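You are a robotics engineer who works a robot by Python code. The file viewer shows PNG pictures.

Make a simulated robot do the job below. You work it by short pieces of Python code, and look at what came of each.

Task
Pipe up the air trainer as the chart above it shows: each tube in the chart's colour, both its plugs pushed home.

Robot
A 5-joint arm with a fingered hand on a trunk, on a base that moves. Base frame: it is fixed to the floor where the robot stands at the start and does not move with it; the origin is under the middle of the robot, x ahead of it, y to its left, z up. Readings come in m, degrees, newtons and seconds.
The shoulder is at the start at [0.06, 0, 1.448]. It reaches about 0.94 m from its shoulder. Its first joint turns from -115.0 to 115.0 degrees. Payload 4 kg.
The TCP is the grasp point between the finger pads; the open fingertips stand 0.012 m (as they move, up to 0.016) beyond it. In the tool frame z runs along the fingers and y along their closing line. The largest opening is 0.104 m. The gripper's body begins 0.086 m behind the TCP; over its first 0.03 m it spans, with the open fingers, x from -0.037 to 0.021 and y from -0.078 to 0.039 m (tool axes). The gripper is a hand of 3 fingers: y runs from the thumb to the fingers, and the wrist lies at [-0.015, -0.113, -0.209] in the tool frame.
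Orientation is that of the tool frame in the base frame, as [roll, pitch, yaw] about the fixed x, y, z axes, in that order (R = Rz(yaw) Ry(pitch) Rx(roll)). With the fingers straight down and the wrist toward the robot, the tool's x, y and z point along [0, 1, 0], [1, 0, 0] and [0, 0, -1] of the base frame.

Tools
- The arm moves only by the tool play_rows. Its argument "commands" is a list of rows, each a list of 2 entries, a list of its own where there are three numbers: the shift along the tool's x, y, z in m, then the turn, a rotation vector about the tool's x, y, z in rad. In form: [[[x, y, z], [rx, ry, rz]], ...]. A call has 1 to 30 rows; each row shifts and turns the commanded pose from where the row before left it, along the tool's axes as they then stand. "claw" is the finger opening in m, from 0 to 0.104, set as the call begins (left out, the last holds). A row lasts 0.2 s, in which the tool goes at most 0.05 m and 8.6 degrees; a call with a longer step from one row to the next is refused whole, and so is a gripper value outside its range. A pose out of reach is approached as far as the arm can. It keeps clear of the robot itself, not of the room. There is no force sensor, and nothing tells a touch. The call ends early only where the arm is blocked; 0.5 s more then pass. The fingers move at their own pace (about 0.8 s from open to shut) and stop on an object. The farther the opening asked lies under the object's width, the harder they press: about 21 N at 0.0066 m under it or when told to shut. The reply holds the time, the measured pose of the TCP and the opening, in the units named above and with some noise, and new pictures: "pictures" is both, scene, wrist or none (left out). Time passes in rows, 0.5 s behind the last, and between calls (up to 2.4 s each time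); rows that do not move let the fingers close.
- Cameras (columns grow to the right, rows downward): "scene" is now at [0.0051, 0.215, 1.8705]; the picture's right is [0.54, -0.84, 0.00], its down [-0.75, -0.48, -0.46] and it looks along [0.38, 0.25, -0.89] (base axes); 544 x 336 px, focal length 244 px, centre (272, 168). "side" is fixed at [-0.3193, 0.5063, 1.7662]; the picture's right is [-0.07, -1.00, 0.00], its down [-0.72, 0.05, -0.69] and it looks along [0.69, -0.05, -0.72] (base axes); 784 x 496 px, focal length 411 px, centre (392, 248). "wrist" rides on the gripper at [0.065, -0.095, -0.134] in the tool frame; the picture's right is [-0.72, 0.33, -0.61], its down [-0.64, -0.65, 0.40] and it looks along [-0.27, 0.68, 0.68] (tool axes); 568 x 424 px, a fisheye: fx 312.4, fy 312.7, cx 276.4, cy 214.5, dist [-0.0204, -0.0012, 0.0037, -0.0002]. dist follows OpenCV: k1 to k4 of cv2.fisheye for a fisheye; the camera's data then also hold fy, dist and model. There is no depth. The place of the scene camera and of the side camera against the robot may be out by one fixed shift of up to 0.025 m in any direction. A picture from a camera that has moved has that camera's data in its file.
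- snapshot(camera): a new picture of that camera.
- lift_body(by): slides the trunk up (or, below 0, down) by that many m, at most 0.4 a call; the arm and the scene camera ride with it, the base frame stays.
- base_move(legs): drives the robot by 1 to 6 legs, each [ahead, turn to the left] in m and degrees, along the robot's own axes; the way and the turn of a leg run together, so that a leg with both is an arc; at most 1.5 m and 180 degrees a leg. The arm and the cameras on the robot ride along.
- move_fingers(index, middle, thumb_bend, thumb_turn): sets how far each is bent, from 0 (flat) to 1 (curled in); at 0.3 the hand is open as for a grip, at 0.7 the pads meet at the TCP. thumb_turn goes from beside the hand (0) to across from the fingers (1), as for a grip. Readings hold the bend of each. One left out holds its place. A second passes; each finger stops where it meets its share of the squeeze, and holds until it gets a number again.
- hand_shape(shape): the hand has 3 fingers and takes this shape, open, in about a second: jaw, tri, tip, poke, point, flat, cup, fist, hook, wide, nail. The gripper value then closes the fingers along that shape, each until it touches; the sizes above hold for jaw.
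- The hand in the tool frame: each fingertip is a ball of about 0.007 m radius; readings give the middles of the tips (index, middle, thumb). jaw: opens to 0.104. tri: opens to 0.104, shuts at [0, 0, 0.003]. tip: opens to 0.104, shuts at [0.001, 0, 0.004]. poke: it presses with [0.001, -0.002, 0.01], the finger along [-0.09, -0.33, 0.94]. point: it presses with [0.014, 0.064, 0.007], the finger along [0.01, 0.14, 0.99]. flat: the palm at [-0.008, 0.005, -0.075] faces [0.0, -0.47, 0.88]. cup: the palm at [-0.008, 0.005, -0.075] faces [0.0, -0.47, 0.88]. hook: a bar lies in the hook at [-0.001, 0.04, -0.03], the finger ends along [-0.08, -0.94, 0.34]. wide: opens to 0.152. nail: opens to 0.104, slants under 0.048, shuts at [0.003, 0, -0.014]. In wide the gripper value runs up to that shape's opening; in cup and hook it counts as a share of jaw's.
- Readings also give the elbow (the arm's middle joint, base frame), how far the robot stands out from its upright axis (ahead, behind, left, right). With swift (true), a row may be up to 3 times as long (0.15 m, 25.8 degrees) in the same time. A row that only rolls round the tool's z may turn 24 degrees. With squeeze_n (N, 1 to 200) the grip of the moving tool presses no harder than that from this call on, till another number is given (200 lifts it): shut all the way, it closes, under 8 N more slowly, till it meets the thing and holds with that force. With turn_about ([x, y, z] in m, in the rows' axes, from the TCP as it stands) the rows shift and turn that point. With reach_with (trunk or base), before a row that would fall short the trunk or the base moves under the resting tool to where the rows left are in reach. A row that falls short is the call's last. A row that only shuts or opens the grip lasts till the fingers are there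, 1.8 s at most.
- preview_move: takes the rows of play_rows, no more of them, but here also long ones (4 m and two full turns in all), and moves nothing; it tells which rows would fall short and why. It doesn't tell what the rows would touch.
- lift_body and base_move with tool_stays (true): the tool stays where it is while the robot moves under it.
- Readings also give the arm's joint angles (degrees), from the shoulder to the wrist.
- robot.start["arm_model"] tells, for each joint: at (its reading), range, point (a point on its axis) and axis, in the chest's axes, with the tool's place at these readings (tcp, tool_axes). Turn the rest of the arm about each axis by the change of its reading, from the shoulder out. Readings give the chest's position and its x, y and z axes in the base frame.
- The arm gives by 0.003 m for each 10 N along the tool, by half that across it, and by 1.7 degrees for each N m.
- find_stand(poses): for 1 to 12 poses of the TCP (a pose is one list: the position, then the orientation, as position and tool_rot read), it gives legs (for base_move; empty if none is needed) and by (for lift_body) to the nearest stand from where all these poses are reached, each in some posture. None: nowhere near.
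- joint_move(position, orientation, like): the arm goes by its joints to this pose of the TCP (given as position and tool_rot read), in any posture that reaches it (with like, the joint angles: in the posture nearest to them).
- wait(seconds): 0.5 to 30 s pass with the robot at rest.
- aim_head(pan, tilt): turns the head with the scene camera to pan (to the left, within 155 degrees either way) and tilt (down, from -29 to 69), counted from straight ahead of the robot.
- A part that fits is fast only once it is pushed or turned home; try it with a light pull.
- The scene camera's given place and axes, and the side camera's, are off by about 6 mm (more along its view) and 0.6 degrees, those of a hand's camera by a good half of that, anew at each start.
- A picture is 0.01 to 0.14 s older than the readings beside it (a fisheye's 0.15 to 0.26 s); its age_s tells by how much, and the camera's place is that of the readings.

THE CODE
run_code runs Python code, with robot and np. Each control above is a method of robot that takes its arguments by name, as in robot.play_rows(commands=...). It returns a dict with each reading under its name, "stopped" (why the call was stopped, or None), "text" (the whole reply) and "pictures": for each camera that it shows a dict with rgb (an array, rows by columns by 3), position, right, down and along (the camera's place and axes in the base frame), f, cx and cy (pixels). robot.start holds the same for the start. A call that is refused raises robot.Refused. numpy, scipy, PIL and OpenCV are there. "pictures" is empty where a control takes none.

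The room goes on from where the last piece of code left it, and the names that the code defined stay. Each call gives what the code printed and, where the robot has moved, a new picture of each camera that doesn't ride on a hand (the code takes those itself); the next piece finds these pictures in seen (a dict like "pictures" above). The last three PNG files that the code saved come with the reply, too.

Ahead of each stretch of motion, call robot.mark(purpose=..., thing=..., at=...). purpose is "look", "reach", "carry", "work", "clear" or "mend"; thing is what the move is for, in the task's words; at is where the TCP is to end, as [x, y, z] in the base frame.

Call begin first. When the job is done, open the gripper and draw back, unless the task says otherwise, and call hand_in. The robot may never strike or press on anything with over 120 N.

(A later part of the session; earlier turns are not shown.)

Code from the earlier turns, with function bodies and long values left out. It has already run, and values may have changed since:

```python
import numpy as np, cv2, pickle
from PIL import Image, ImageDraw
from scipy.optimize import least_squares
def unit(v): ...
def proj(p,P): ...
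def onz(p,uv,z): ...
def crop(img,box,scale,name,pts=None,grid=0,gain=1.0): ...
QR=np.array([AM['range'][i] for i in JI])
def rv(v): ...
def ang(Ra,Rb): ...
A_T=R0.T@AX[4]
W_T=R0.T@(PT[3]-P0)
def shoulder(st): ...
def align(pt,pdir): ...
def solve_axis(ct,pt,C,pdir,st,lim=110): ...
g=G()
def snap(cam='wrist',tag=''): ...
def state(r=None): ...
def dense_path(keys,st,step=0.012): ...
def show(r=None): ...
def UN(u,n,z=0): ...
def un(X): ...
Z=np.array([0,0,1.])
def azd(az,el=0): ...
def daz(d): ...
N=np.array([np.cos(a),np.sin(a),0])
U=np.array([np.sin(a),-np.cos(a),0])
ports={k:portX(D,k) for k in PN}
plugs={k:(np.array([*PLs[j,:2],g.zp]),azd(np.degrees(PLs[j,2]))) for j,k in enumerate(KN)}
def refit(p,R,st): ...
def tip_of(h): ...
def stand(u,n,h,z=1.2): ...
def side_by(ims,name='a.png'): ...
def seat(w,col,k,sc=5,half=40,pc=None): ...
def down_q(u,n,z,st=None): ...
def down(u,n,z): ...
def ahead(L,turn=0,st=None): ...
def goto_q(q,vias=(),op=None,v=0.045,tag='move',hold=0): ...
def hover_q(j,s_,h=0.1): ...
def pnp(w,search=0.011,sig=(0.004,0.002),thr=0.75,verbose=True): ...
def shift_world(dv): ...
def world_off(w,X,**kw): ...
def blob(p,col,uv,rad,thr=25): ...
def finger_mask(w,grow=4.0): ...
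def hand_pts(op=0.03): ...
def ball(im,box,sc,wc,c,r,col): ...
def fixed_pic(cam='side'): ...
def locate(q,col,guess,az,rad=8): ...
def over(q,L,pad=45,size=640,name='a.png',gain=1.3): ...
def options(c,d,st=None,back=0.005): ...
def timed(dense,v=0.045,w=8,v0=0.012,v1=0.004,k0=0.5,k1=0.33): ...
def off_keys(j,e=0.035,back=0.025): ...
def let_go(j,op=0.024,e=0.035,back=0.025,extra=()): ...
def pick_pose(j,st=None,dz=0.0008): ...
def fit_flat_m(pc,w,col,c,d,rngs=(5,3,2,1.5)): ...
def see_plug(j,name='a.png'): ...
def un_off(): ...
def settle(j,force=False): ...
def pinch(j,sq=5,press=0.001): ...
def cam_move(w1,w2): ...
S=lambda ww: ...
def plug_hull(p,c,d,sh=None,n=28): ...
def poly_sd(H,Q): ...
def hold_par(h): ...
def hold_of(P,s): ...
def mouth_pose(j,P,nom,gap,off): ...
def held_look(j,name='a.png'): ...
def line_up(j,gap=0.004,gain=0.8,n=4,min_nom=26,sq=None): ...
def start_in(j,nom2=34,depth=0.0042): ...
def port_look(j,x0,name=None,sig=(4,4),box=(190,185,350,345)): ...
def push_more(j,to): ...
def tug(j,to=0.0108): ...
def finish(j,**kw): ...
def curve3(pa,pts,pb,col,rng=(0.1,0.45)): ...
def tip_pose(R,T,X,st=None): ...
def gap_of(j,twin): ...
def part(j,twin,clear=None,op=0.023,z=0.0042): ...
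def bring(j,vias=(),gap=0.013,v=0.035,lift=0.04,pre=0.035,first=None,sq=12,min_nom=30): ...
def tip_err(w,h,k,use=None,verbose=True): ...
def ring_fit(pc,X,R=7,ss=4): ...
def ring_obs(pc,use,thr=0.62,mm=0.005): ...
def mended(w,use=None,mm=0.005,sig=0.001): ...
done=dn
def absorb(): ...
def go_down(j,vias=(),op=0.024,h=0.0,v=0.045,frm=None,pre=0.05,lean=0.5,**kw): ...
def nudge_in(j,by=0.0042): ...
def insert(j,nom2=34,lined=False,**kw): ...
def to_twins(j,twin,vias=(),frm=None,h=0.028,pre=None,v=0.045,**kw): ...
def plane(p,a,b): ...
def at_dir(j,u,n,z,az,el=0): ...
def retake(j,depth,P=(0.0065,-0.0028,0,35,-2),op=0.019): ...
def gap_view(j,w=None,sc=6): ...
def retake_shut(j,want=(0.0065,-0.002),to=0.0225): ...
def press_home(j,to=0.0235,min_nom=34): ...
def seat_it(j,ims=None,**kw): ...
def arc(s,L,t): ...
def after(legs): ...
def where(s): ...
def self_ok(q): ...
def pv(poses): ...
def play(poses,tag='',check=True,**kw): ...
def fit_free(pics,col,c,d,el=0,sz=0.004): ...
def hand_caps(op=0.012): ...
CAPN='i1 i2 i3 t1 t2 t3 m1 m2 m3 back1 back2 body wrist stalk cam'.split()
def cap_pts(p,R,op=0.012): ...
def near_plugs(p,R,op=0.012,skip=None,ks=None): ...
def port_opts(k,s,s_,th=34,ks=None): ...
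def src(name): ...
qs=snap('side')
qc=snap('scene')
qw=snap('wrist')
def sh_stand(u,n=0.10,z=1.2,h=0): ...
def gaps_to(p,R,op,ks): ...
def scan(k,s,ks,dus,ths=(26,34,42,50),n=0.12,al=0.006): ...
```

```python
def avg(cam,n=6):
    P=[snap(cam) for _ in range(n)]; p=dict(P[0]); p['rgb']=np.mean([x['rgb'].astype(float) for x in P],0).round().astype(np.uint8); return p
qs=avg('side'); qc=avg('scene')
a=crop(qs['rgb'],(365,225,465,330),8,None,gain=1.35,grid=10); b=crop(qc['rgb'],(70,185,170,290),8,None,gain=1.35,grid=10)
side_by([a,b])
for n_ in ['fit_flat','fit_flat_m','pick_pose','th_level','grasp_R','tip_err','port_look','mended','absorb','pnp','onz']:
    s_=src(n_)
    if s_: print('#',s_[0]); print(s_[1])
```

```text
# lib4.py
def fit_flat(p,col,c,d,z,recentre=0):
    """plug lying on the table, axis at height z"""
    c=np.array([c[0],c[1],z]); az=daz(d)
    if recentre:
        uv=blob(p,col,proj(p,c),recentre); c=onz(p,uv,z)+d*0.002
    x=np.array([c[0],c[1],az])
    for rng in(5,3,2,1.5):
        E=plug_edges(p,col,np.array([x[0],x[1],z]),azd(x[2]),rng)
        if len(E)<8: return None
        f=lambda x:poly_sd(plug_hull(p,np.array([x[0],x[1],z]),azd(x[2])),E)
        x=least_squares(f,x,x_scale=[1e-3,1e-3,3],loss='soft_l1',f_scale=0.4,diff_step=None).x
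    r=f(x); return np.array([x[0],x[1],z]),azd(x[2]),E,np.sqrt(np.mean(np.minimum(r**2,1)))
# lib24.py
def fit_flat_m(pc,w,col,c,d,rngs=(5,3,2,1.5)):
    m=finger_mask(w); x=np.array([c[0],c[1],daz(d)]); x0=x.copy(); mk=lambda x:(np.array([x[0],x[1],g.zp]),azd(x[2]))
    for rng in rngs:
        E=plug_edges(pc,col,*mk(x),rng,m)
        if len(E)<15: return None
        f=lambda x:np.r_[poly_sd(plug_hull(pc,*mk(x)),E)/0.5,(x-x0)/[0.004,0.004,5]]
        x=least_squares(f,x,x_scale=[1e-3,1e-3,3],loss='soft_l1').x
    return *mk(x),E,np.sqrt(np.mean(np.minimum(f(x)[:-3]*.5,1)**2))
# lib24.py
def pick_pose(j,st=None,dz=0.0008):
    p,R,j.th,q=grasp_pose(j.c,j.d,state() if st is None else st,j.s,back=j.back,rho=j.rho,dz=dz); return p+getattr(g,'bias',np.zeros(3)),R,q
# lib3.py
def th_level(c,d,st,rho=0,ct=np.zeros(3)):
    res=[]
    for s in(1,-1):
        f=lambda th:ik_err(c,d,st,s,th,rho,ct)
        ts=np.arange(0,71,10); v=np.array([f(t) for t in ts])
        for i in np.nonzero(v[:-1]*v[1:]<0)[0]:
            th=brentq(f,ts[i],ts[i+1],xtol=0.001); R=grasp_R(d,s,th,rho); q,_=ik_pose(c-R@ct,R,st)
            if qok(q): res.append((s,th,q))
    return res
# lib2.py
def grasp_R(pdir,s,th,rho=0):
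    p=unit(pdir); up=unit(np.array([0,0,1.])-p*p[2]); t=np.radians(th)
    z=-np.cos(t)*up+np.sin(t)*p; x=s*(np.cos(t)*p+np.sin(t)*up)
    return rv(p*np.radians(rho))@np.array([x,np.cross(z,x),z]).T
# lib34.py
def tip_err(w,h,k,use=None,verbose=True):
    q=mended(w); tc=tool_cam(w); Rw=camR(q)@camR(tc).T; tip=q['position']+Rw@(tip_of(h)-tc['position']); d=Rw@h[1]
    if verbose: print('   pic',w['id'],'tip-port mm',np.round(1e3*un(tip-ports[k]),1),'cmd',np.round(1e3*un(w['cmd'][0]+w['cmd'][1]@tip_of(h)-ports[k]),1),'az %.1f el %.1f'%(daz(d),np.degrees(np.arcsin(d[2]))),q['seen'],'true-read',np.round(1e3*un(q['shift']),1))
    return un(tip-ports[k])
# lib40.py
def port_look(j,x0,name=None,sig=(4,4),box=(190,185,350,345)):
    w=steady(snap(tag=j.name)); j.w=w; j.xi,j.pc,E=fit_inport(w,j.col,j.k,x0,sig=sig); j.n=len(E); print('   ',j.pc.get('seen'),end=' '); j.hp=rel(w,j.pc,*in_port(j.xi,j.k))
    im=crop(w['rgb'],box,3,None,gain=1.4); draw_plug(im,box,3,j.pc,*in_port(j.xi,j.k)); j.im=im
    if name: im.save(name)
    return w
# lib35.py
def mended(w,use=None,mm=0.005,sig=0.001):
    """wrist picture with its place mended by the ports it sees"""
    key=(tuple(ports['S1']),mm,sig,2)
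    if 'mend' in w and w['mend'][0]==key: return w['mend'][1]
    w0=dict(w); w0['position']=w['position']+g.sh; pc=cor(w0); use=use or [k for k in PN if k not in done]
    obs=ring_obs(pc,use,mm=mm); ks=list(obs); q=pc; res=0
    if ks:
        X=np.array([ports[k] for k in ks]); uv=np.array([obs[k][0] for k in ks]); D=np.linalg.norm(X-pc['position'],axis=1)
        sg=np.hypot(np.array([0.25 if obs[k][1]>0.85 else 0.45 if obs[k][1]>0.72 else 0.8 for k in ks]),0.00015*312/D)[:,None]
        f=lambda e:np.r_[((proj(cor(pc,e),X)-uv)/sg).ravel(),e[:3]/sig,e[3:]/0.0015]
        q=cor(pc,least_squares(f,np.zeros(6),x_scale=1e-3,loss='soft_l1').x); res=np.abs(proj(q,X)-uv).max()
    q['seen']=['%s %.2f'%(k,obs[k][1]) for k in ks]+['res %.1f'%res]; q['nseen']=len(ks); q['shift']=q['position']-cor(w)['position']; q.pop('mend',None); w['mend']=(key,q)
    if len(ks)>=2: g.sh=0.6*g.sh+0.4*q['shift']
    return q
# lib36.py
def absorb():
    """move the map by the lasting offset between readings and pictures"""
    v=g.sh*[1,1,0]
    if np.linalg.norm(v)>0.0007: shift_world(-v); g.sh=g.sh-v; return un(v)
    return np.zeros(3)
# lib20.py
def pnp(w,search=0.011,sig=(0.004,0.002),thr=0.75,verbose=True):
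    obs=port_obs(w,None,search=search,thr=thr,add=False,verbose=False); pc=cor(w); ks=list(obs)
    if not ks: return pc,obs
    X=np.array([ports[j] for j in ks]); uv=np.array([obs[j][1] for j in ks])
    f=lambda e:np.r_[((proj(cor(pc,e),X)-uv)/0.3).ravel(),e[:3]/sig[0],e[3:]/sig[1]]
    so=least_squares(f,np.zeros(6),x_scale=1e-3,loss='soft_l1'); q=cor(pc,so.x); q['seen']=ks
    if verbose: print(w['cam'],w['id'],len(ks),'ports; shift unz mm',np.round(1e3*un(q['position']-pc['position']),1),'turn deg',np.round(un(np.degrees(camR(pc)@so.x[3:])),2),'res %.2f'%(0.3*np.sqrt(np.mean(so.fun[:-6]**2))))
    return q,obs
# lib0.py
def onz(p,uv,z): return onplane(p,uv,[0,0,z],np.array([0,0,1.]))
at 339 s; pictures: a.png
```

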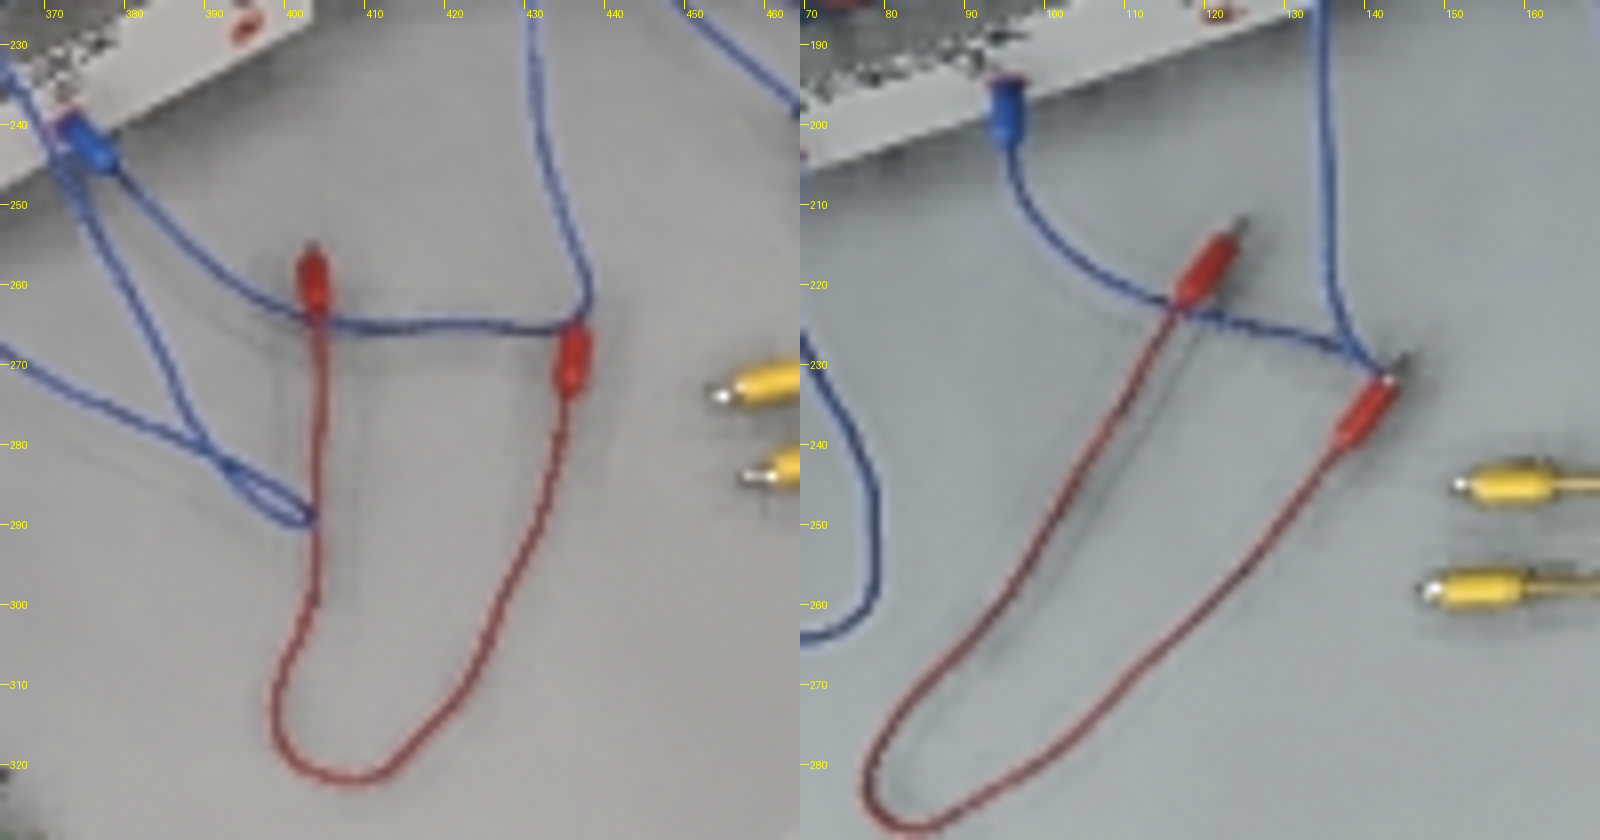

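```python
Qs,_=pnp(qs,search=0.02,sig=(0.012,0.01),thr=0.5); Qc,_=pnp(qc,search=0.02,sig=(0.012,0.01),thr=0.5)
def tri(P,uvs,X0=None):
    X0=onz(P[0],uvs[0],g.zp) if X0 is None else X0
    so=least_squares(lambda X:np.concatenate([proj(p,X)-uv for p,uv in zip(P,uvs)]),X0,x_scale=1e-3); return so.x,np.abs(so.fun).max()
for nm,a,b in (('R2a',(403.6,259.8),(120.3,218.2)),('R2a tail',(404.3,264.5),(116.7,222.6)),('R2b',(436,269.5),(140,236.5)),('apex',(437.5,263.5),(141.5,231)),('bend',(406,322),(81,287))):
    X,e=tri([Qs,Qc],[np.array(a)-0.5,np.array(b)-0.5]); print(nm,un(X),round(e,2))
Xa,_=tri([Qs,Qc],[np.array((403.6,259.8))-0.5,np.array((120.3,218.2))-0.5]); Xb,_=tri([Qs,Qc],[np.array((436,269.5))-0.5,np.array((140,236.5))-0.5])
R2a=fit_free([Qs,Qc],'R',Xa,azd(-45),el=-10); R2b=fit_free([Qs,Qc],'R',Xb,azd(-48),el=0)
side_by([over(Qs,[R2a,R2b],pad=15,name=None),over(Qc,[R2a,R2b],pad=15,name=None)])
```

```text
side 223 10 ports; shift unz mm [ 2. -2.  1.] turn deg [-0.02  0.03  0.07] res 0.03
scene 229 9 ports; shift unz mm [ 2.4 -7.2  0.7] turn deg [ 0.1  -0.08 -0.02] res 0.07
R2a [-0.0394  0.6711  0.7918] 0.16
R2a tail [-0.0507  0.6553  0.7936] 0.47
R2b [0.0164 0.579  0.7902] 0.2
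apex [0.0288 0.5886 0.8028] 0.23
bend [-0.1751  0.4905  0.7809] 0.04
free fit [-0.0381  0.6692  0.7899] az -37.1 el -3.6 [23, 26] rms 0.41 sd [0.8 0.4 0.9 2.7 4.3]
free fit [0.0191 0.5793 0.7888] az -47.4 el 8.4 [26, 27] rms 0.39 sd [0.7 0.4 0.9 2.4 5. ]
at 339 s; pictures: a.png
```

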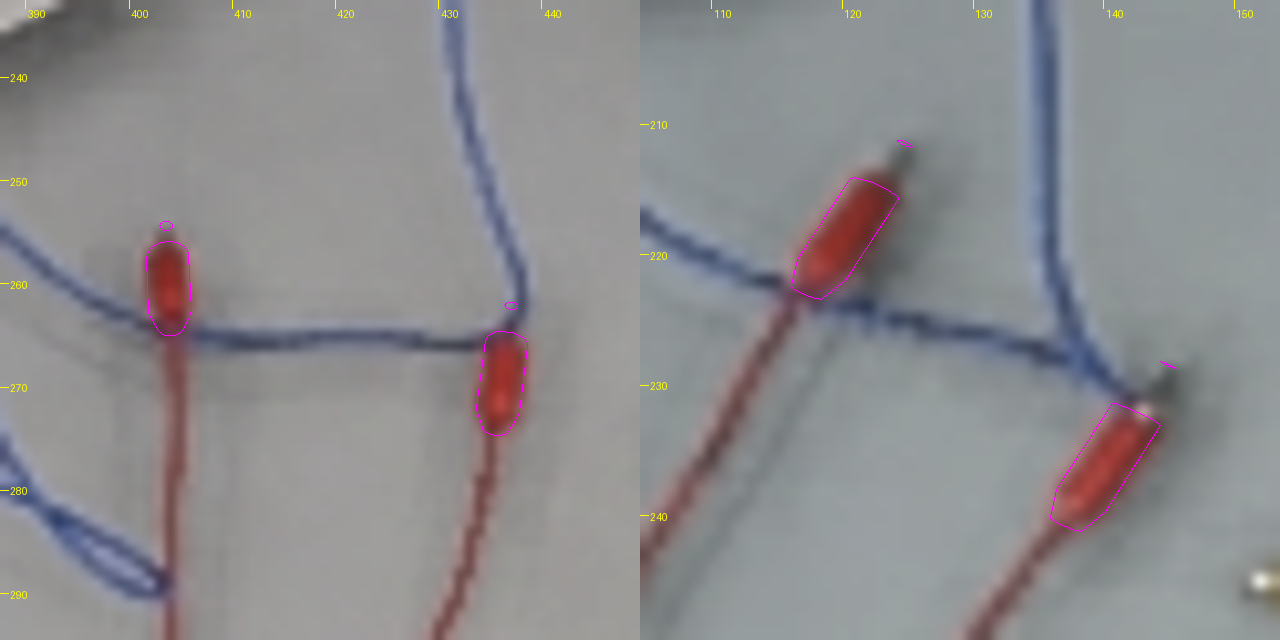

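```python
print(src('keep')[1]); print(src('note')[1])
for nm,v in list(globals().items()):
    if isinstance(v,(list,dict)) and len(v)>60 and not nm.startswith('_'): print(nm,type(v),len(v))
```

```text
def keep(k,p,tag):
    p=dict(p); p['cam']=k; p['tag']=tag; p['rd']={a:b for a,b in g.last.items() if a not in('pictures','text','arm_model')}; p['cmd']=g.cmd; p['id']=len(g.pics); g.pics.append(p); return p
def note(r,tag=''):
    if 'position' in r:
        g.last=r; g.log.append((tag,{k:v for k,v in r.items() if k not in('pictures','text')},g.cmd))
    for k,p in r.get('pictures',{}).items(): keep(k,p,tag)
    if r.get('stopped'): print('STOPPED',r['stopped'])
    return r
at 339 s; pictures: none, as the robot has not moved
```

```python
S=[p for p in g.pics if p['cam']=='side']
print([(p['id'],p['rd']['clock']) for p in S])
U_=[];last=None
for p in S:
    if p['rd']['clock']!=last: U_.append(p); last=p['rd']['clock']
print(len(U_))
from PIL import ImageDraw
def sheet(L,box=(230,170,560,400),sc=1.5,cols=4,name='a.png'):
    ims=[]
    for p in L:
        im=crop(p['rgb'],box,sc,None,gain=1.3); ImageDraw.Draw(im).text((5,5),'%d t%.0f'%(p['id'],p['rd']['clock']),fill=(255,255,0)); ims.append(np.array(im))
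    while len(ims)%cols: ims.append(ims[0]*0)
    Image.fromarray(np.vstack([np.hstack(ims[i:i+cols]) for i in range(0,len(ims),cols)])).save(name)
sheet(U_[-12:]); sheet(U_[-24:-12],name='b.png')
```

```text
[(1, 0.0), (7, 9.5), (17, 19.9), (31, 36.1), (35, 41.5), (38, 43.6), (41, 49.6), (43, 51.7), (44, 51.7), (46, 51.7), (48, 51.7), (51, 64.0), (53, 68.0), (56, 72.2), (58, 73.5), (60, 76.4), (65, 83.3), (67, 86.5), (69, 89.2), (72, 94.3), (95, 142.5), (105, 153.1), (112, 166.1), (115, 167.4), (123, 174.9), (136, 192.4), (141, 197.8), (154, 221.0), (161, 237.3), (162, 237.3), (163, 237.3), (164, 237.3), (169, 237.3), (172, 243.1), (175, 252.5), (179, 258.3), (184, 266.1), (188, 269.7), (198, 289.0), (200, 291.1), (202, 292.2), (219, 339.2), (220, 339.2), (223, 339.2), (224, 339.2), (225, 339.2), (226, 339.2), (227, 339.2), (228, 339.2)]
35
at 339 s; pictures: a.png, b.png
```

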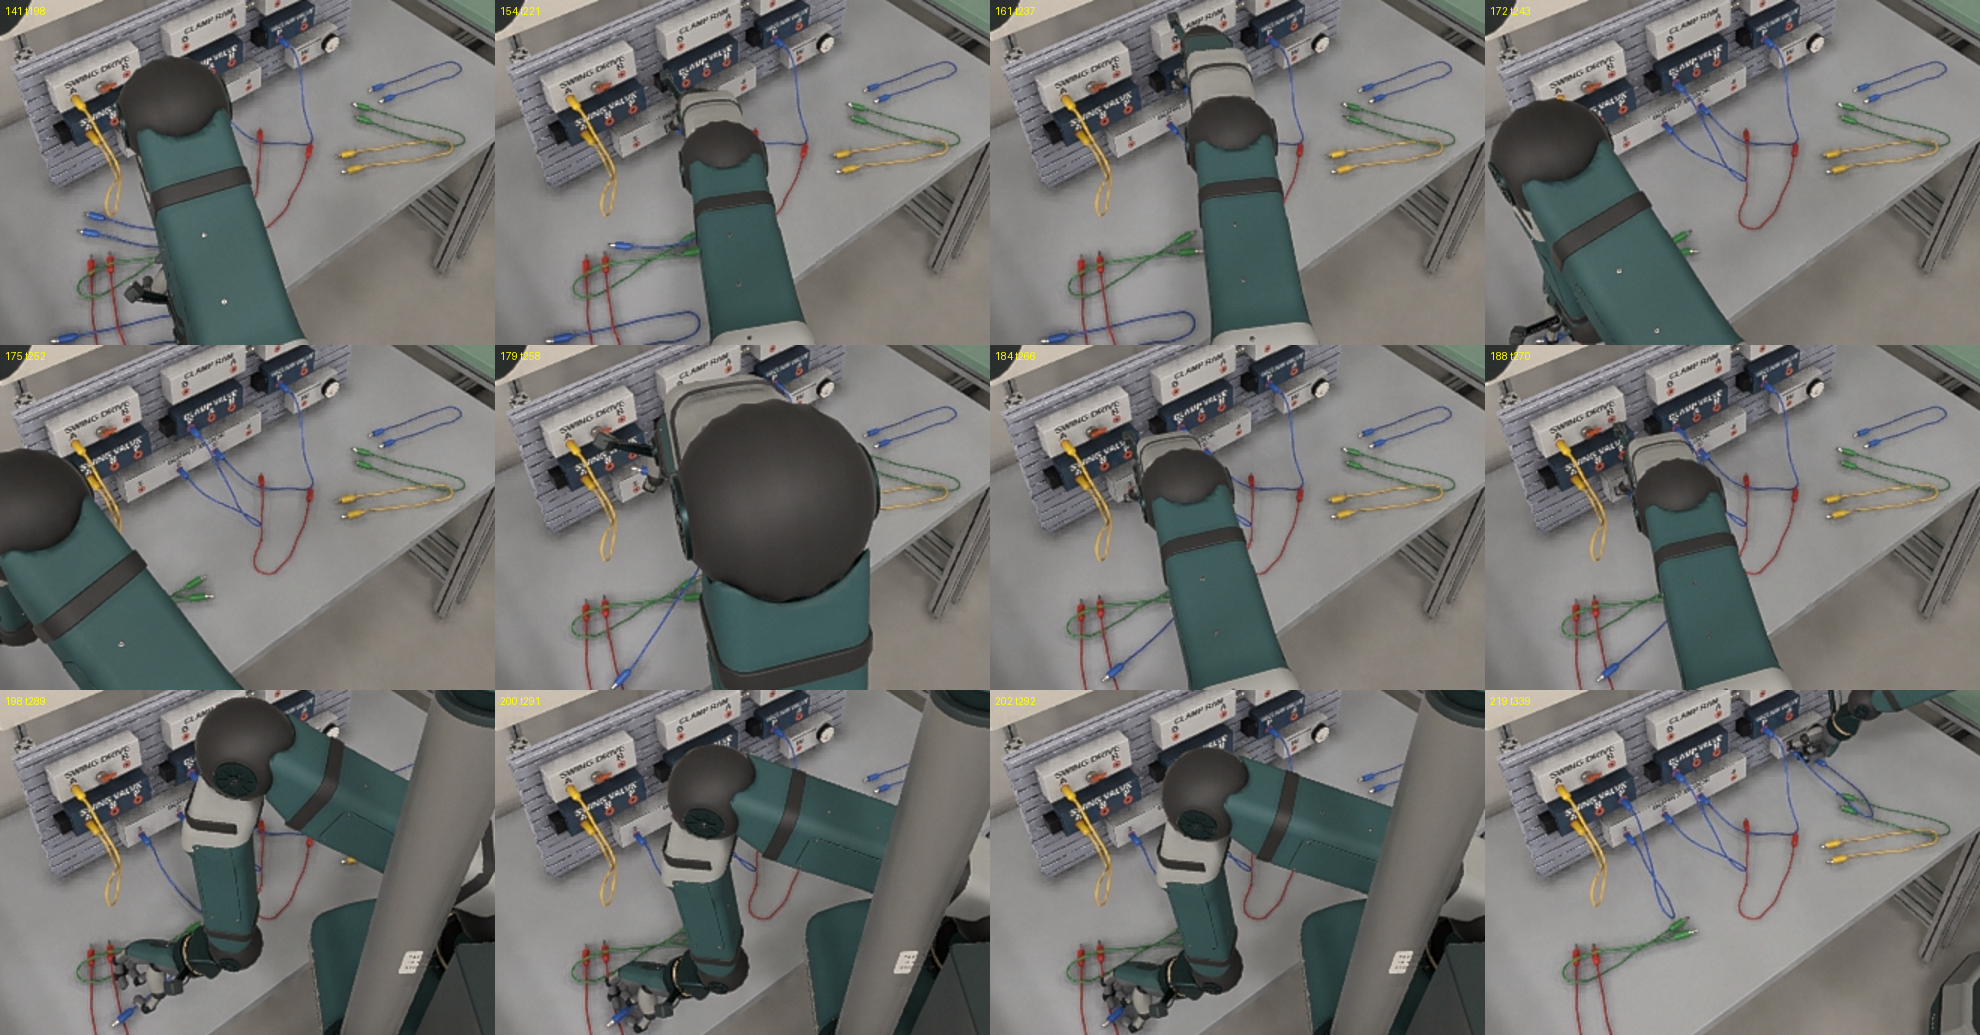

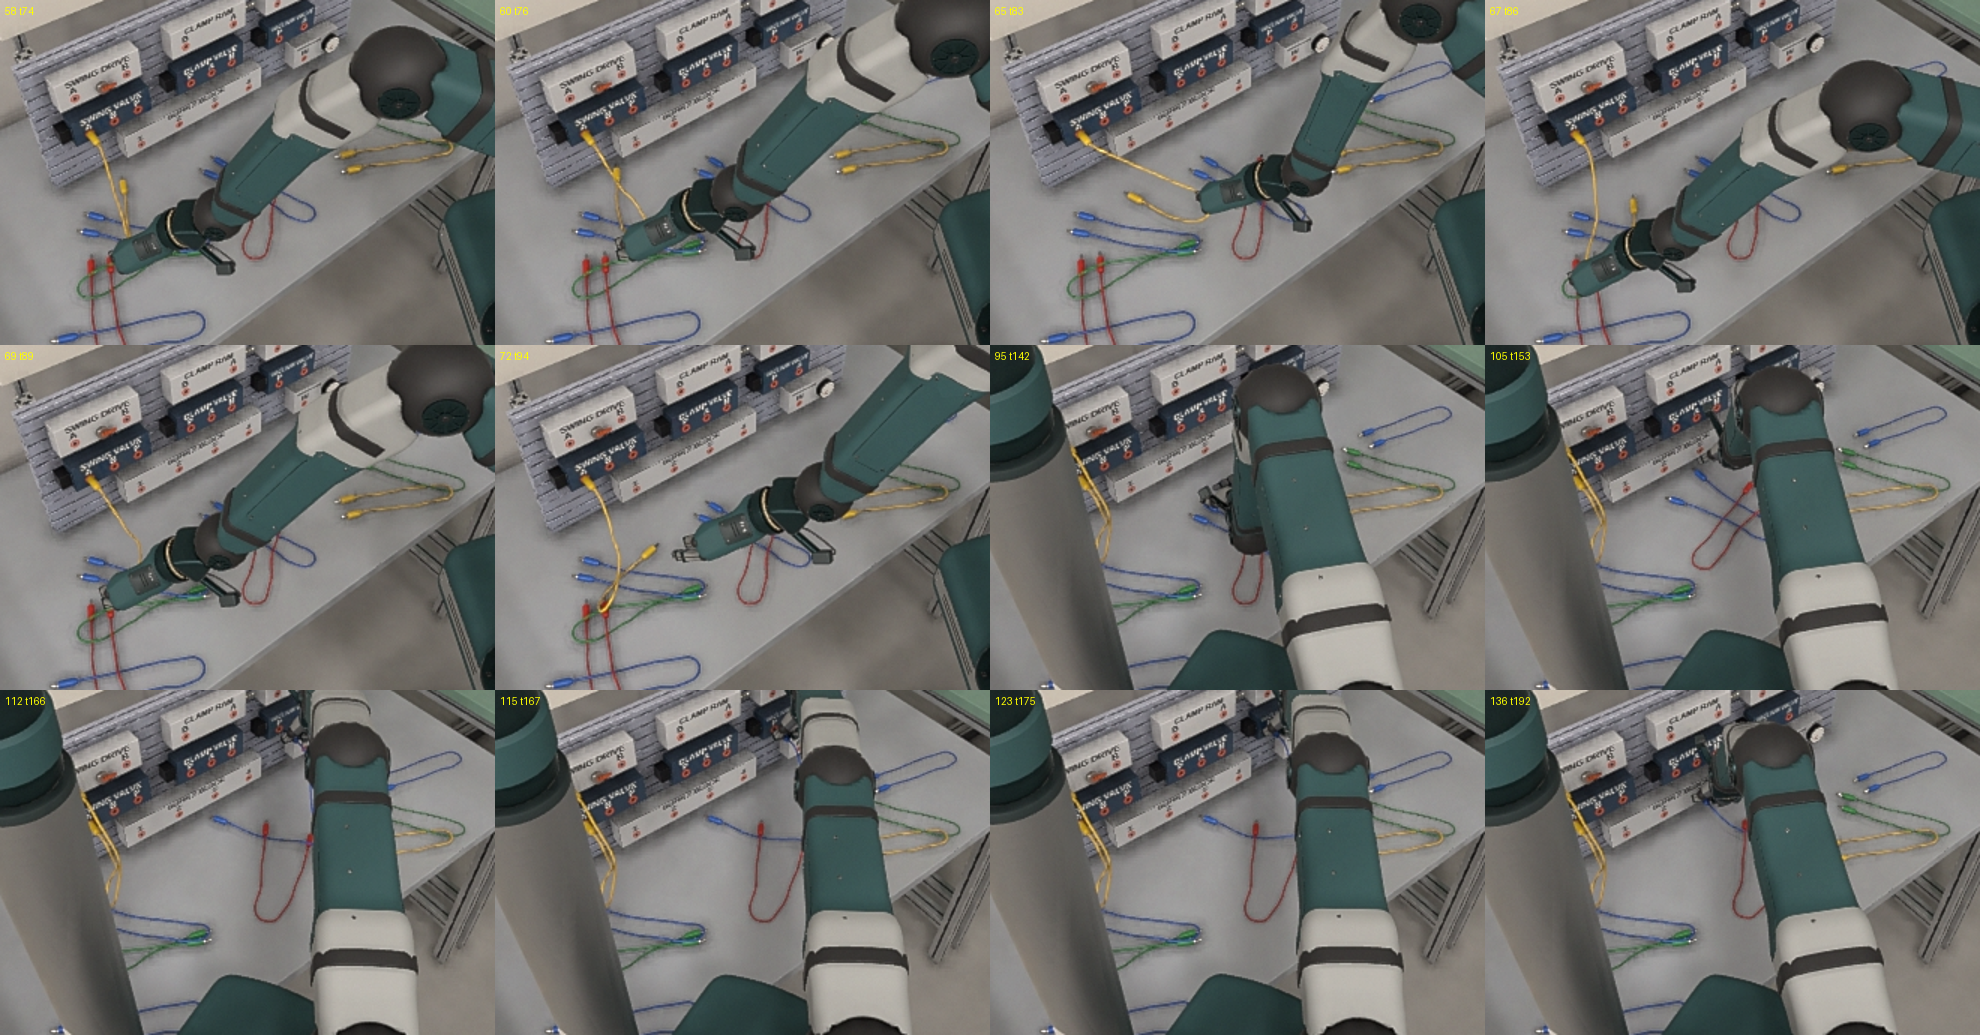

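```python
a=crop(qs['rgb'],(425,200,555,300),7,None,gain=1.35,grid=10); b=crop(qc['rgb'],(140,180,250,280),7,None,gain=1.35,grid=10)
side_by([a,b])
crop(g.pics[1]['rgb'],(250,190,560,450),5,None,gain=1.35,grid=20).save('b.png')
crop(qs['rgb'],(270,290,400,440),7,None,gain=1.35,grid=10).save('c.png')
```

```text
at 339 s; pictures: a.png, b.png, c.png
```

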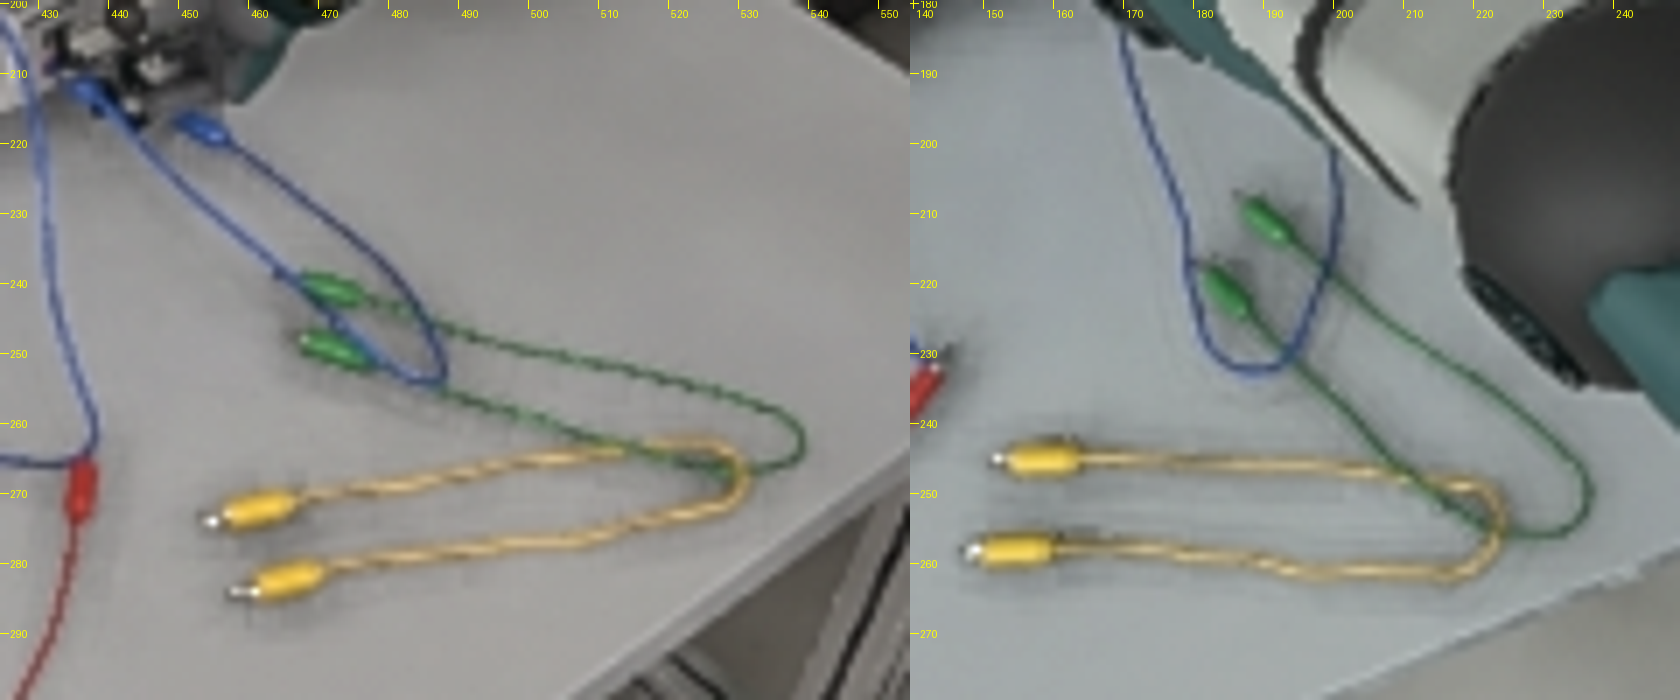

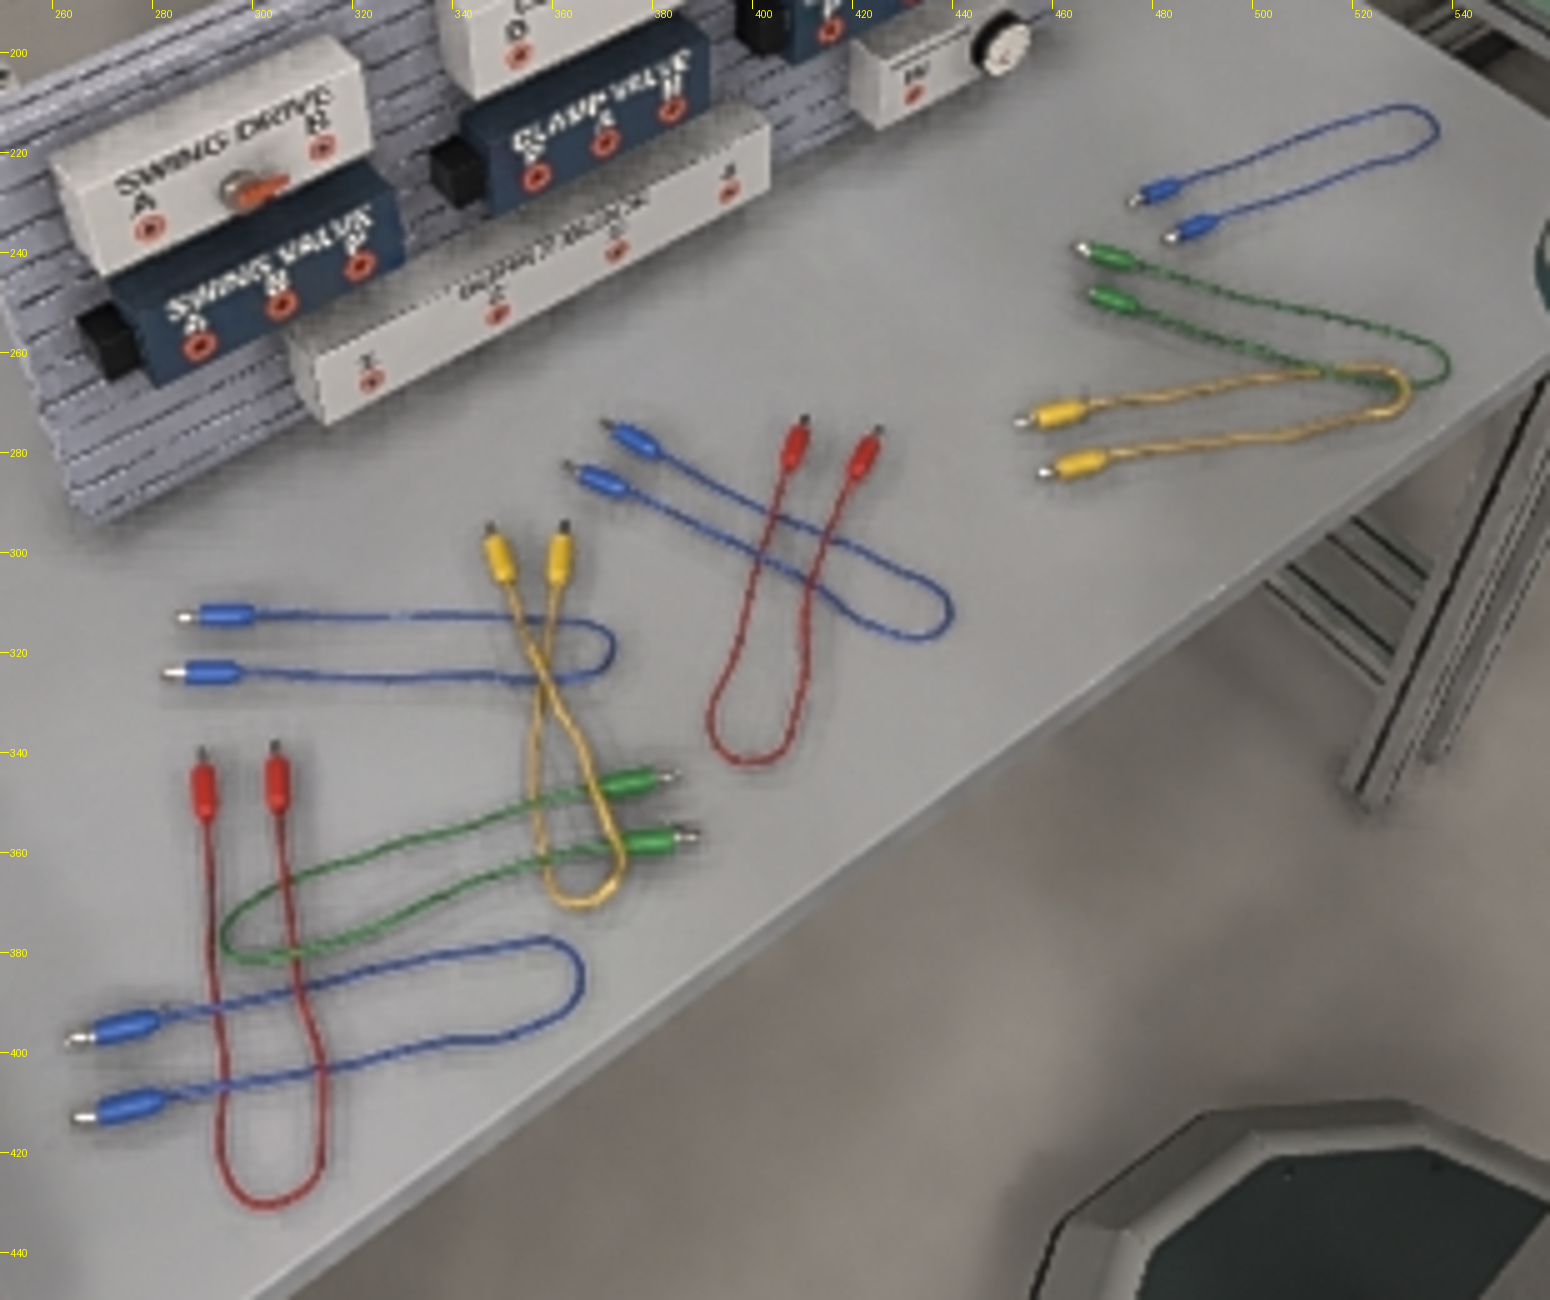

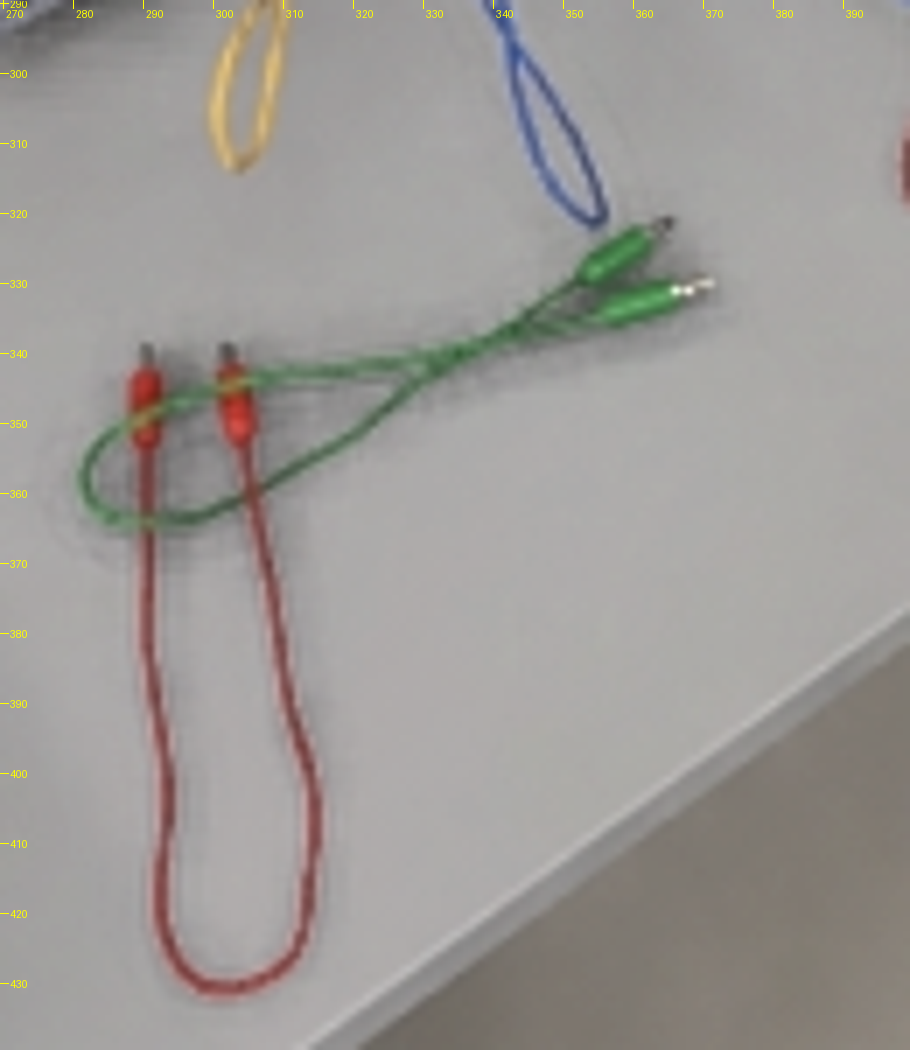

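```python
code='''
from scipy.spatial.transform import Rotation as Rot
def skew(v): return np.array([[0,-v[2],v[1]],[v[2],0,-v[0]],[-v[1],v[0],0]])
def skews(V):
    S=np.zeros((len(V),3,3)); S[:,0,1]=-V[:,2]; S[:,0,2]=V[:,1]; S[:,1,0]=V[:,2]; S[:,1,2]=-V[:,0]; S[:,2,0]=-V[:,1]; S[:,2,1]=V[:,0]; return S
class Rod:
    """my own quasi-static model of a U-shaped tube, clamped at the held plug; loads are in units of its bending stiffness"""
    TAIL=0.0185
    def __init__(s,c,d,side,L=0.44,W=150,w=100,mu=0.7,M=22,nb=4):
        s.M,s.W,s.w,s.mu=M,W,w,mu; l=L/M; s.l=np.r_[np.full(M,l),0.006,0.026]; s.k=np.r_[np.full(M+1,1/l),2e4]; s.k[[0,M]]*=2
        a=np.zeros(M+2); m=M//2; a[m-2:m+3]=np.pi*side*np.array([.125,.25,.25,.25,.125]); s.rest=Rot.from_rotvec(np.outer(a,[0,0,1])).as_matrix()
        x=-unit(d); y=unit(np.cross(Z,x)); s.R0=np.array([x,y,np.cross(x,y)]).T; s.x0=c+x*s.TAIL; R=s.R0; s.R=[]
        for Q in s.rest: R=R@Q; s.R.append(R)
        s.R=np.array(s.R); s.rad=np.r_[np.full(M,0.002),0.0065,0.0065]; s.load=np.r_[np.full(M,w*l),W/2,W/2]; s.zt=g.zp-0.0065; s.Nf=s.load.copy(); s.kc=4e5; s.goal=None
    def nodes(s,R=None): R=s.R if R is None else R; return s.x0+np.cumsum(R[:,:,0]*s.l[:,None],0)
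    def plug(s): X=s.nodes(); d=s.R[-1][:,0]; return X[-3]+d*s.TAIL,d
    def solve(s,Xp,Rp,iters=25,eps=2e-4):
        n=s.M+2; T=np.tril(np.ones((n,n))); ar=np.arange(n); lam=1.
        def ev(R):
            X=s.nodes(R); P=np.concatenate([s.R0[None],R[:-1]]); ph=Rot.from_matrix(np.einsum('nji,nkj,nkl->nil',s.rest,P,R)).as_rotvec()
            pen=np.maximum(s.zt+s.rad-X[:,2],0); D=(X-Xp).copy(); dr=Rot.from_matrix(R[-1]@Rp[-1].T).as_rotvec(); D[-2:]+=np.cross(dr,-0.0065*Z); D[:,2]=0; dn=np.sqrt((D**2).sum(1)+eps**2)
            E=0.5*(s.k*(ph**2).sum(1)).sum()+s.load@X[:,2]+0.5*s.kc*(pen**2).sum()+s.mu*s.Nf@dn
            if s.goal is not None: E+=1e5*((X[-3]-s.goal[0])**2).sum()+1e5*((X[-1]-s.goal[1])**2).sum()
            return E,X,ph,pen,D,dn
        for it in range(iters):
            E,X,ph,pen,D,dn=ev(s.R); R=s.R; t=R[:,:,0]*s.l[:,None]; J=-(T[:,None,:,None]*skews(t).transpose(1,0,2)[None]).reshape(n,3,3*n)
            f=np.zeros((n,3)); f[:,2]=s.load-s.kc*pen; ff=(s.mu*s.Nf/dn)[:,None]*D; Jf=J.copy(); Jf[-2:,:,-3:]+=skew(0.0065*Z)
            if s.goal is not None: f[-3]+=2e5*(X[-3]-s.goal[0]); f[-1]+=2e5*(X[-1]-s.goal[1])
            m=np.einsum('nij,nj->ni',R,ph)*s.k[:,None]; G=m.copy(); G[:-1]-=m[1:]; G=G.ravel()+np.einsum('nij,ni->j',J,f)+np.einsum('nij,ni->j',Jf,ff)
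            K=np.diag(s.k+np.r_[s.k[1:],0])-np.diag(s.k[1:],1)-np.diag(s.k[1:],-1); F=np.cumsum((f+ff)[::-1],0)[::-1]; K[ar,ar]+=np.maximum(-(F*t).sum(1),0); H=np.kron(K,np.eye(3))
            near=(s.zt+s.rad-X[:,2])>-1e-4; A=J[near,2]; H+=s.kc*A.T@A; B=(Jf[:,:2]*np.sqrt(s.mu*s.Nf/dn)[:,None,None]).reshape(2*n,-1); H+=B.T@B
            if s.goal is not None: B=J[[-3,-1]].reshape(6,-1); H+=2e5*B.T@B
            for _ in range(12):
                dw=-np.linalg.solve(H+lam*np.eye(3*n),G).reshape(n,3); R2=Rot.from_rotvec(dw).as_matrix()@R; e2=ev(R2)
                if e2[0]<E: s.R=R2; lam=max(lam/4,0.05); pen=e2[3]; break
                lam*=5
            else: break
            s.Nf=0.6*s.Nf+0.4*np.minimum(s.kc*pen,2*s.W)
            if np.abs(dw).max()<3e-4 and it>3: break
    def move(s,x0,R0,**kw):
        Xp,Rp=s.nodes(),s.R.copy(); s.x0,s.R0=x0,R0; s.solve(Xp,Rp,**kw)
    def follow(s,poses,h,step=0.006):
        """poses of the TCP; the plug is held as h and is not twisted in the pinch"""
        R=poses[0][1]; d=R@h[1]; x=-d; A=align(s.R0[:,0],x)@s.R0; Q=R.T@A; s.tr=[]; last=poses[0]
        for p1,R1 in poses:
            m=int(max(np.linalg.norm(p1-last[0])/step,ang(R1,last[1])/4))+1; w=Rot.from_matrix(last[1].T@R1).as_rotvec()
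            for f in np.arange(1,m+1)/m:
                p=last[0]+f*(p1-last[0]); R=last[1]@rv(f*w); s.move(p+R@(h[0]-s.TAIL*h[1]),R@Q)
            last=(p1,R1); s.tr.append(np.vstack([s.x0,s.nodes()]))
        return s
    def say(s):
        c,d=s.plug(); X=un_(s.nodes()); return 'free plug %s az %.0f el %.0f; apex %s'%(np.round(un(c),3),daz(d),np.degrees(np.arcsin(d[2])),np.round(X[s.M//2-1],3))
def un_(X): return np.c_[X@U,X@N,X[:,2]]
'''
open('lib48.py','w').write(code); exec(code)
p1=g.pics[1]
def trace(p,uv,z): return np.array([onz(p,np.array(x,float)-0.5,z) for x in uv])
Q1=pnp(p1,search=0.02,sig=(0.012,0.01),thr=0.5)[0]
X=trace(Qs,[(290.4,354),(290.5,380),(293.5,403),(292.5,420),(295,428),(302,431),(310,428),(313.5,420),(314.5,405),(310,388),(304.5,354)],g.zp-0.003)
print('R1 length',np.linalg.norm(np.diff(X,axis=0),axis=1).sum())
X=trace(Qs,[(467.5,271),(490,267.5),(514,263.5),(524,262.5),(529,264.5),(531,268),(528,271.5),(518,274),(505,277),(472,280.5)],g.zp-0.003)
print('Y2 length',np.linalg.norm(np.diff(X,axis=0),axis=1).sum())
X=trace(Qs,[(476.5,242),(495,249),(515,253.5),(533,258),(539,261.5),(538,265),(531,267),(520,265.5),(500,260),(477,251.5)],g.zp-0.003)
print('G2 length',np.linalg.norm(np.diff(X,axis=0),axis=1).sum())
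print([(i,l[0],l[1]['clock']) for i,l in enumerate(g.log)][-75:])
```

```text
side 1 16 ports; shift unz mm [ 2.1 -1.4  1.4] turn deg [-0.05  0.03  0.07] res 0.04
R1 length 0.43193247731490986
Y2 length 0.4236631669414402
G2 length 0.42661695361384405
[(81, 'to blue tube 1, second plug', 178.5), (82, 'settle blue tube 1, second plug', 179.6), (83, 'close blue tube 1, second plug', 180.3), (84, 'before S3', 183.1), (85, 'wait', 184.3), (86, 'near S3', 185.9), (87, 'enter S3', 188.2), (88, 'push S3', 191.0), (89, 'tug S3', 192.4), (90, 'off S3', 196.0), (91, 'drive', 197.3), (92, 'wait', 197.8), (93, 'to twins', 200.2), (94, 'part twins', 201.8), (95, 'to blue tube 2, first plug', 205.0), (96, 'close blue tube 2, first plug', 205.9), (97, 'before S2', 210.1), (98, 'near S2', 211.6), (99, 'enter S2', 213.1), (100, 'back off S2', 214.0), (101, 'centre S2', 214.6), (102, 'enter S2', 216.0), (103, 'push S2', 217.7), (104, 'push S2', 219.9), (105, 'tug S2', 221.0), (106, 'to blue tube 2, second plug', 225.5), (107, 'close blue tube 2, second plug', 226.2), (108, 'before CV_P', 230.3), (109, 'near CV_P', 231.6), (110, 'enter CV_P', 233.3), (111, 'push CV_P', 236.2), (112, 'tug CV_P', 237.3), (113, 'off CV_P', 239.0), (114, 'to twins', 243.1), (115, 'part twins', 244.8), (116, 'to blue tube 3, first plug', 248.1), (117, 'close blue tube 3, first plug', 249.8), (118, 'draw out', 252.5), (119, 'draw out', 254.1), (120, 'carry high', 258.3), (121, 'before S1', 263.2), (122, 'near S1', 264.5), (123, 'enter S1', 266.1), (124, 'wait', 266.6), (125, 'push S1', 269.7), (126, 'retake S1', 271.0), (127, 'centre S1', 271.5), (128, 'shut S1', 273.4), (129, 'shut S1', 274.0), (130, 'push S1', 275.5), (131, 'tug S1', 276.6), (132, 'off S1', 280.2), (133, 'drive', 285.3), (134, 'over blue tube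 3, second plug', 286.6), (135, 'over blue tube 3, second plug', 289.0), (136, 'at blue tube 3, second plug', 291.1), (137, 'settle', 292.2), (138, 'close blue tube 3, second plug', 292.9), (139, 'before SV_P', 298.2), (140, 'near SV_P', 299.5), (141, 'enter SV_P', 301.0), (142, 'push SV_P', 304.2), (143, 'tug SV_P', 305.3), (144, 'off SV_P', 308.4), (145, 'drive', 316.5), (146, 'wait', 317.1), (147, 'to twins', 321.0), (148, 'part twins', 323.4), (149, 'to blue tube 4, first plug', 326.6), (150, 'close blue tube 4, first plug', 327.5), (151, 'before PG_IN', 332.0), (152, 'near PG_IN', 333.3), (153, 'enter PG_IN', 334.9), (154, 'push PG_IN', 338.0), (155, 'tug PG_IN', 339.2)]
at 339 s; pictures: none, as the robot has not moved
```

```python
import time
def logst(i): return state(g.log[i][1])
print([(i,l[0],l[1]['clock']) for i,l in enumerate(g.log)][55:82])
hh=hold_of([0.0055,-0.003,0,32,0],1)
def sim_log(i0,i1,side,lift=0.04,vias=(),**kw):
    a=g.log[i0][2]; st=logst(i1); tilt=np.degrees(np.arcsin(np.clip(a[1][2,0],-1,1))); h=hold_of([0.0055,-0.003,0,tilt,0],1); b=g.log[i1][2]
    c=a[0]+a[1]@h[0]; d=a[1]@h[1]; d[2]=0; c[2]=g.zp; r=Rod(c,unit(d),side,L=0.43,**kw); r.move(r.x0,r.R0)
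    keys=[a,refit(a[0]+Z*lift,a[1],st)]+[refit(UN(*v),b[1],st) for v in vias]+[refit(b[0]-0.035*N,b[1],st),b,(b[0]+0.027*N,b[1])]
    P=dense_path(keys[:-1],st,0.01)+[keys[-1]]; r.follow(P,h); return r,c,d
t0=time.time(); r,c,d=sim_log(150,151,1); print(un(c),daz(d),r.say(),time.time()-t0,np.round(un_(r.tr[0])[-1],3))
```

```text
[(55, 'push SD_A', 126.1), (56, 'off SD_A', 128.1), (57, 'sweep loop', 135.2), (58, 'move', 138.7), (59, 'drive', 140.8), (60, 'over blue tube 1, first plug', 142.5), (61, 'at blue tube 1, first plug', 144.1), (62, 'close blue tube 1, first plug', 144.8), (63, 'before S3', 147.4), (64, 'near S3', 148.7), (65, 'enter S3', 150.6), (66, 'regrip S3', 153.1), (67, 'nail', 154.0), (68, 'over B3a', 156.5), (69, 'at blue tube 1, first plug', 158.9), (70, 'touch table', 159.3), (71, 'close blue tube 1, first plug', 160.0), (72, 'before S3', 163.0), (73, 'before VV_P', 166.1), (74, 'near VV_P', 167.4), (75, 'enter VV_P', 169.1), (76, 'lean VV_P', 170.0), (77, 'shut VV_P', 170.8), (78, 'push VV_P', 172.5), (79, 'push VV_P', 173.6), (80, 'push VV_P', 174.9), (81, 'to blue tube 1, second plug', 178.5)]
[0.2616 0.5872 0.7868] 79.43159876414268 free plug [0.225 0.668 0.792] az -83 el -23; apex [0.061 0.567 0.857] 2.413431167602539 [0.254 0.624 0.787]
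at 339 s; pictures: none, as the robot has not moved
```

```python
for W in (15,30,60,100):
    for w in (100,250):
        for mu in (0.4,0.9):
            r,c,d=sim_log(150,151,1,W=W,w=w,mu=mu); print(W,w,mu,r.say())
for nm,a,b in (('S1 loop',(354.5,321.5),None),): pass
a=crop(qs['rgb'],(265,215,445,330),6,None,gain=1.35,grid=10); b=crop(qc['rgb'],(0,160,150,300),690/140,None,gain=1.35,grid=10); side_by([a,b])
```

```text
15 100 0.4 free plug [0.11  0.743 0.791] az 6 el -17; apex [0.15  0.532 0.823]
15 100 0.9 free plug [0.122 0.743 0.791] az 2 el -19; apex [0.151 0.531 0.827]
15 250 0.4 free plug [0.063 0.729 0.788] az 23 el -4; apex [0.167 0.535 0.788]
15 250 0.9 free plug [0.082 0.735 0.788] az 17 el -5; apex [0.17  0.535 0.788]
30 100 0.4 free plug [0.117 0.743 0.791] az 4 el -17; apex [0.152 0.531 0.825]
30 100 0.9 free plug [0.185 0.736 0.792] az -27 el -22; apex [0.129 0.535 0.836]
30 250 0.4 free plug [0.082 0.738 0.788] az 16 el -4; apex [0.165 0.535 0.788]
30 250 0.9 free plug [0.15  0.751 0.788] az -12 el -7; apex [0.147 0.537 0.79 ]
60 100 0.4 free plug [0.169 0.742 0.791] az -18 el -19; apex [0.137 0.534 0.83 ]
60 100 0.9 free plug [0.219 0.689 0.793] az -68 el -28; apex [0.079 0.555 0.859]
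60 250 0.4 free plug [0.147 0.752 0.788] az -11 el -5; apex [0.146 0.537 0.789]
60 250 0.9 free plug [0.219 0.719 0.789] az -51 el -9; apex [0.102 0.548 0.791]
100 100 0.4 free plug [0.204 0.726 0.791] az -39 el -20; apex [0.115 0.539 0.835]
100 100 0.9 free plug [0.228 0.669 0.792] az -80 el -25; apex [0.065 0.564 0.857]
100 250 0.4 free plug [0.192 0.742 0.788] az -32 el -5; apex [0.126 0.541 0.79 ]
100 250 0.9 free plug [0.227 0.679 0.789] az -80 el -11; apex [0.059 0.569 0.798]
at 339 s; pictures: a.png
```

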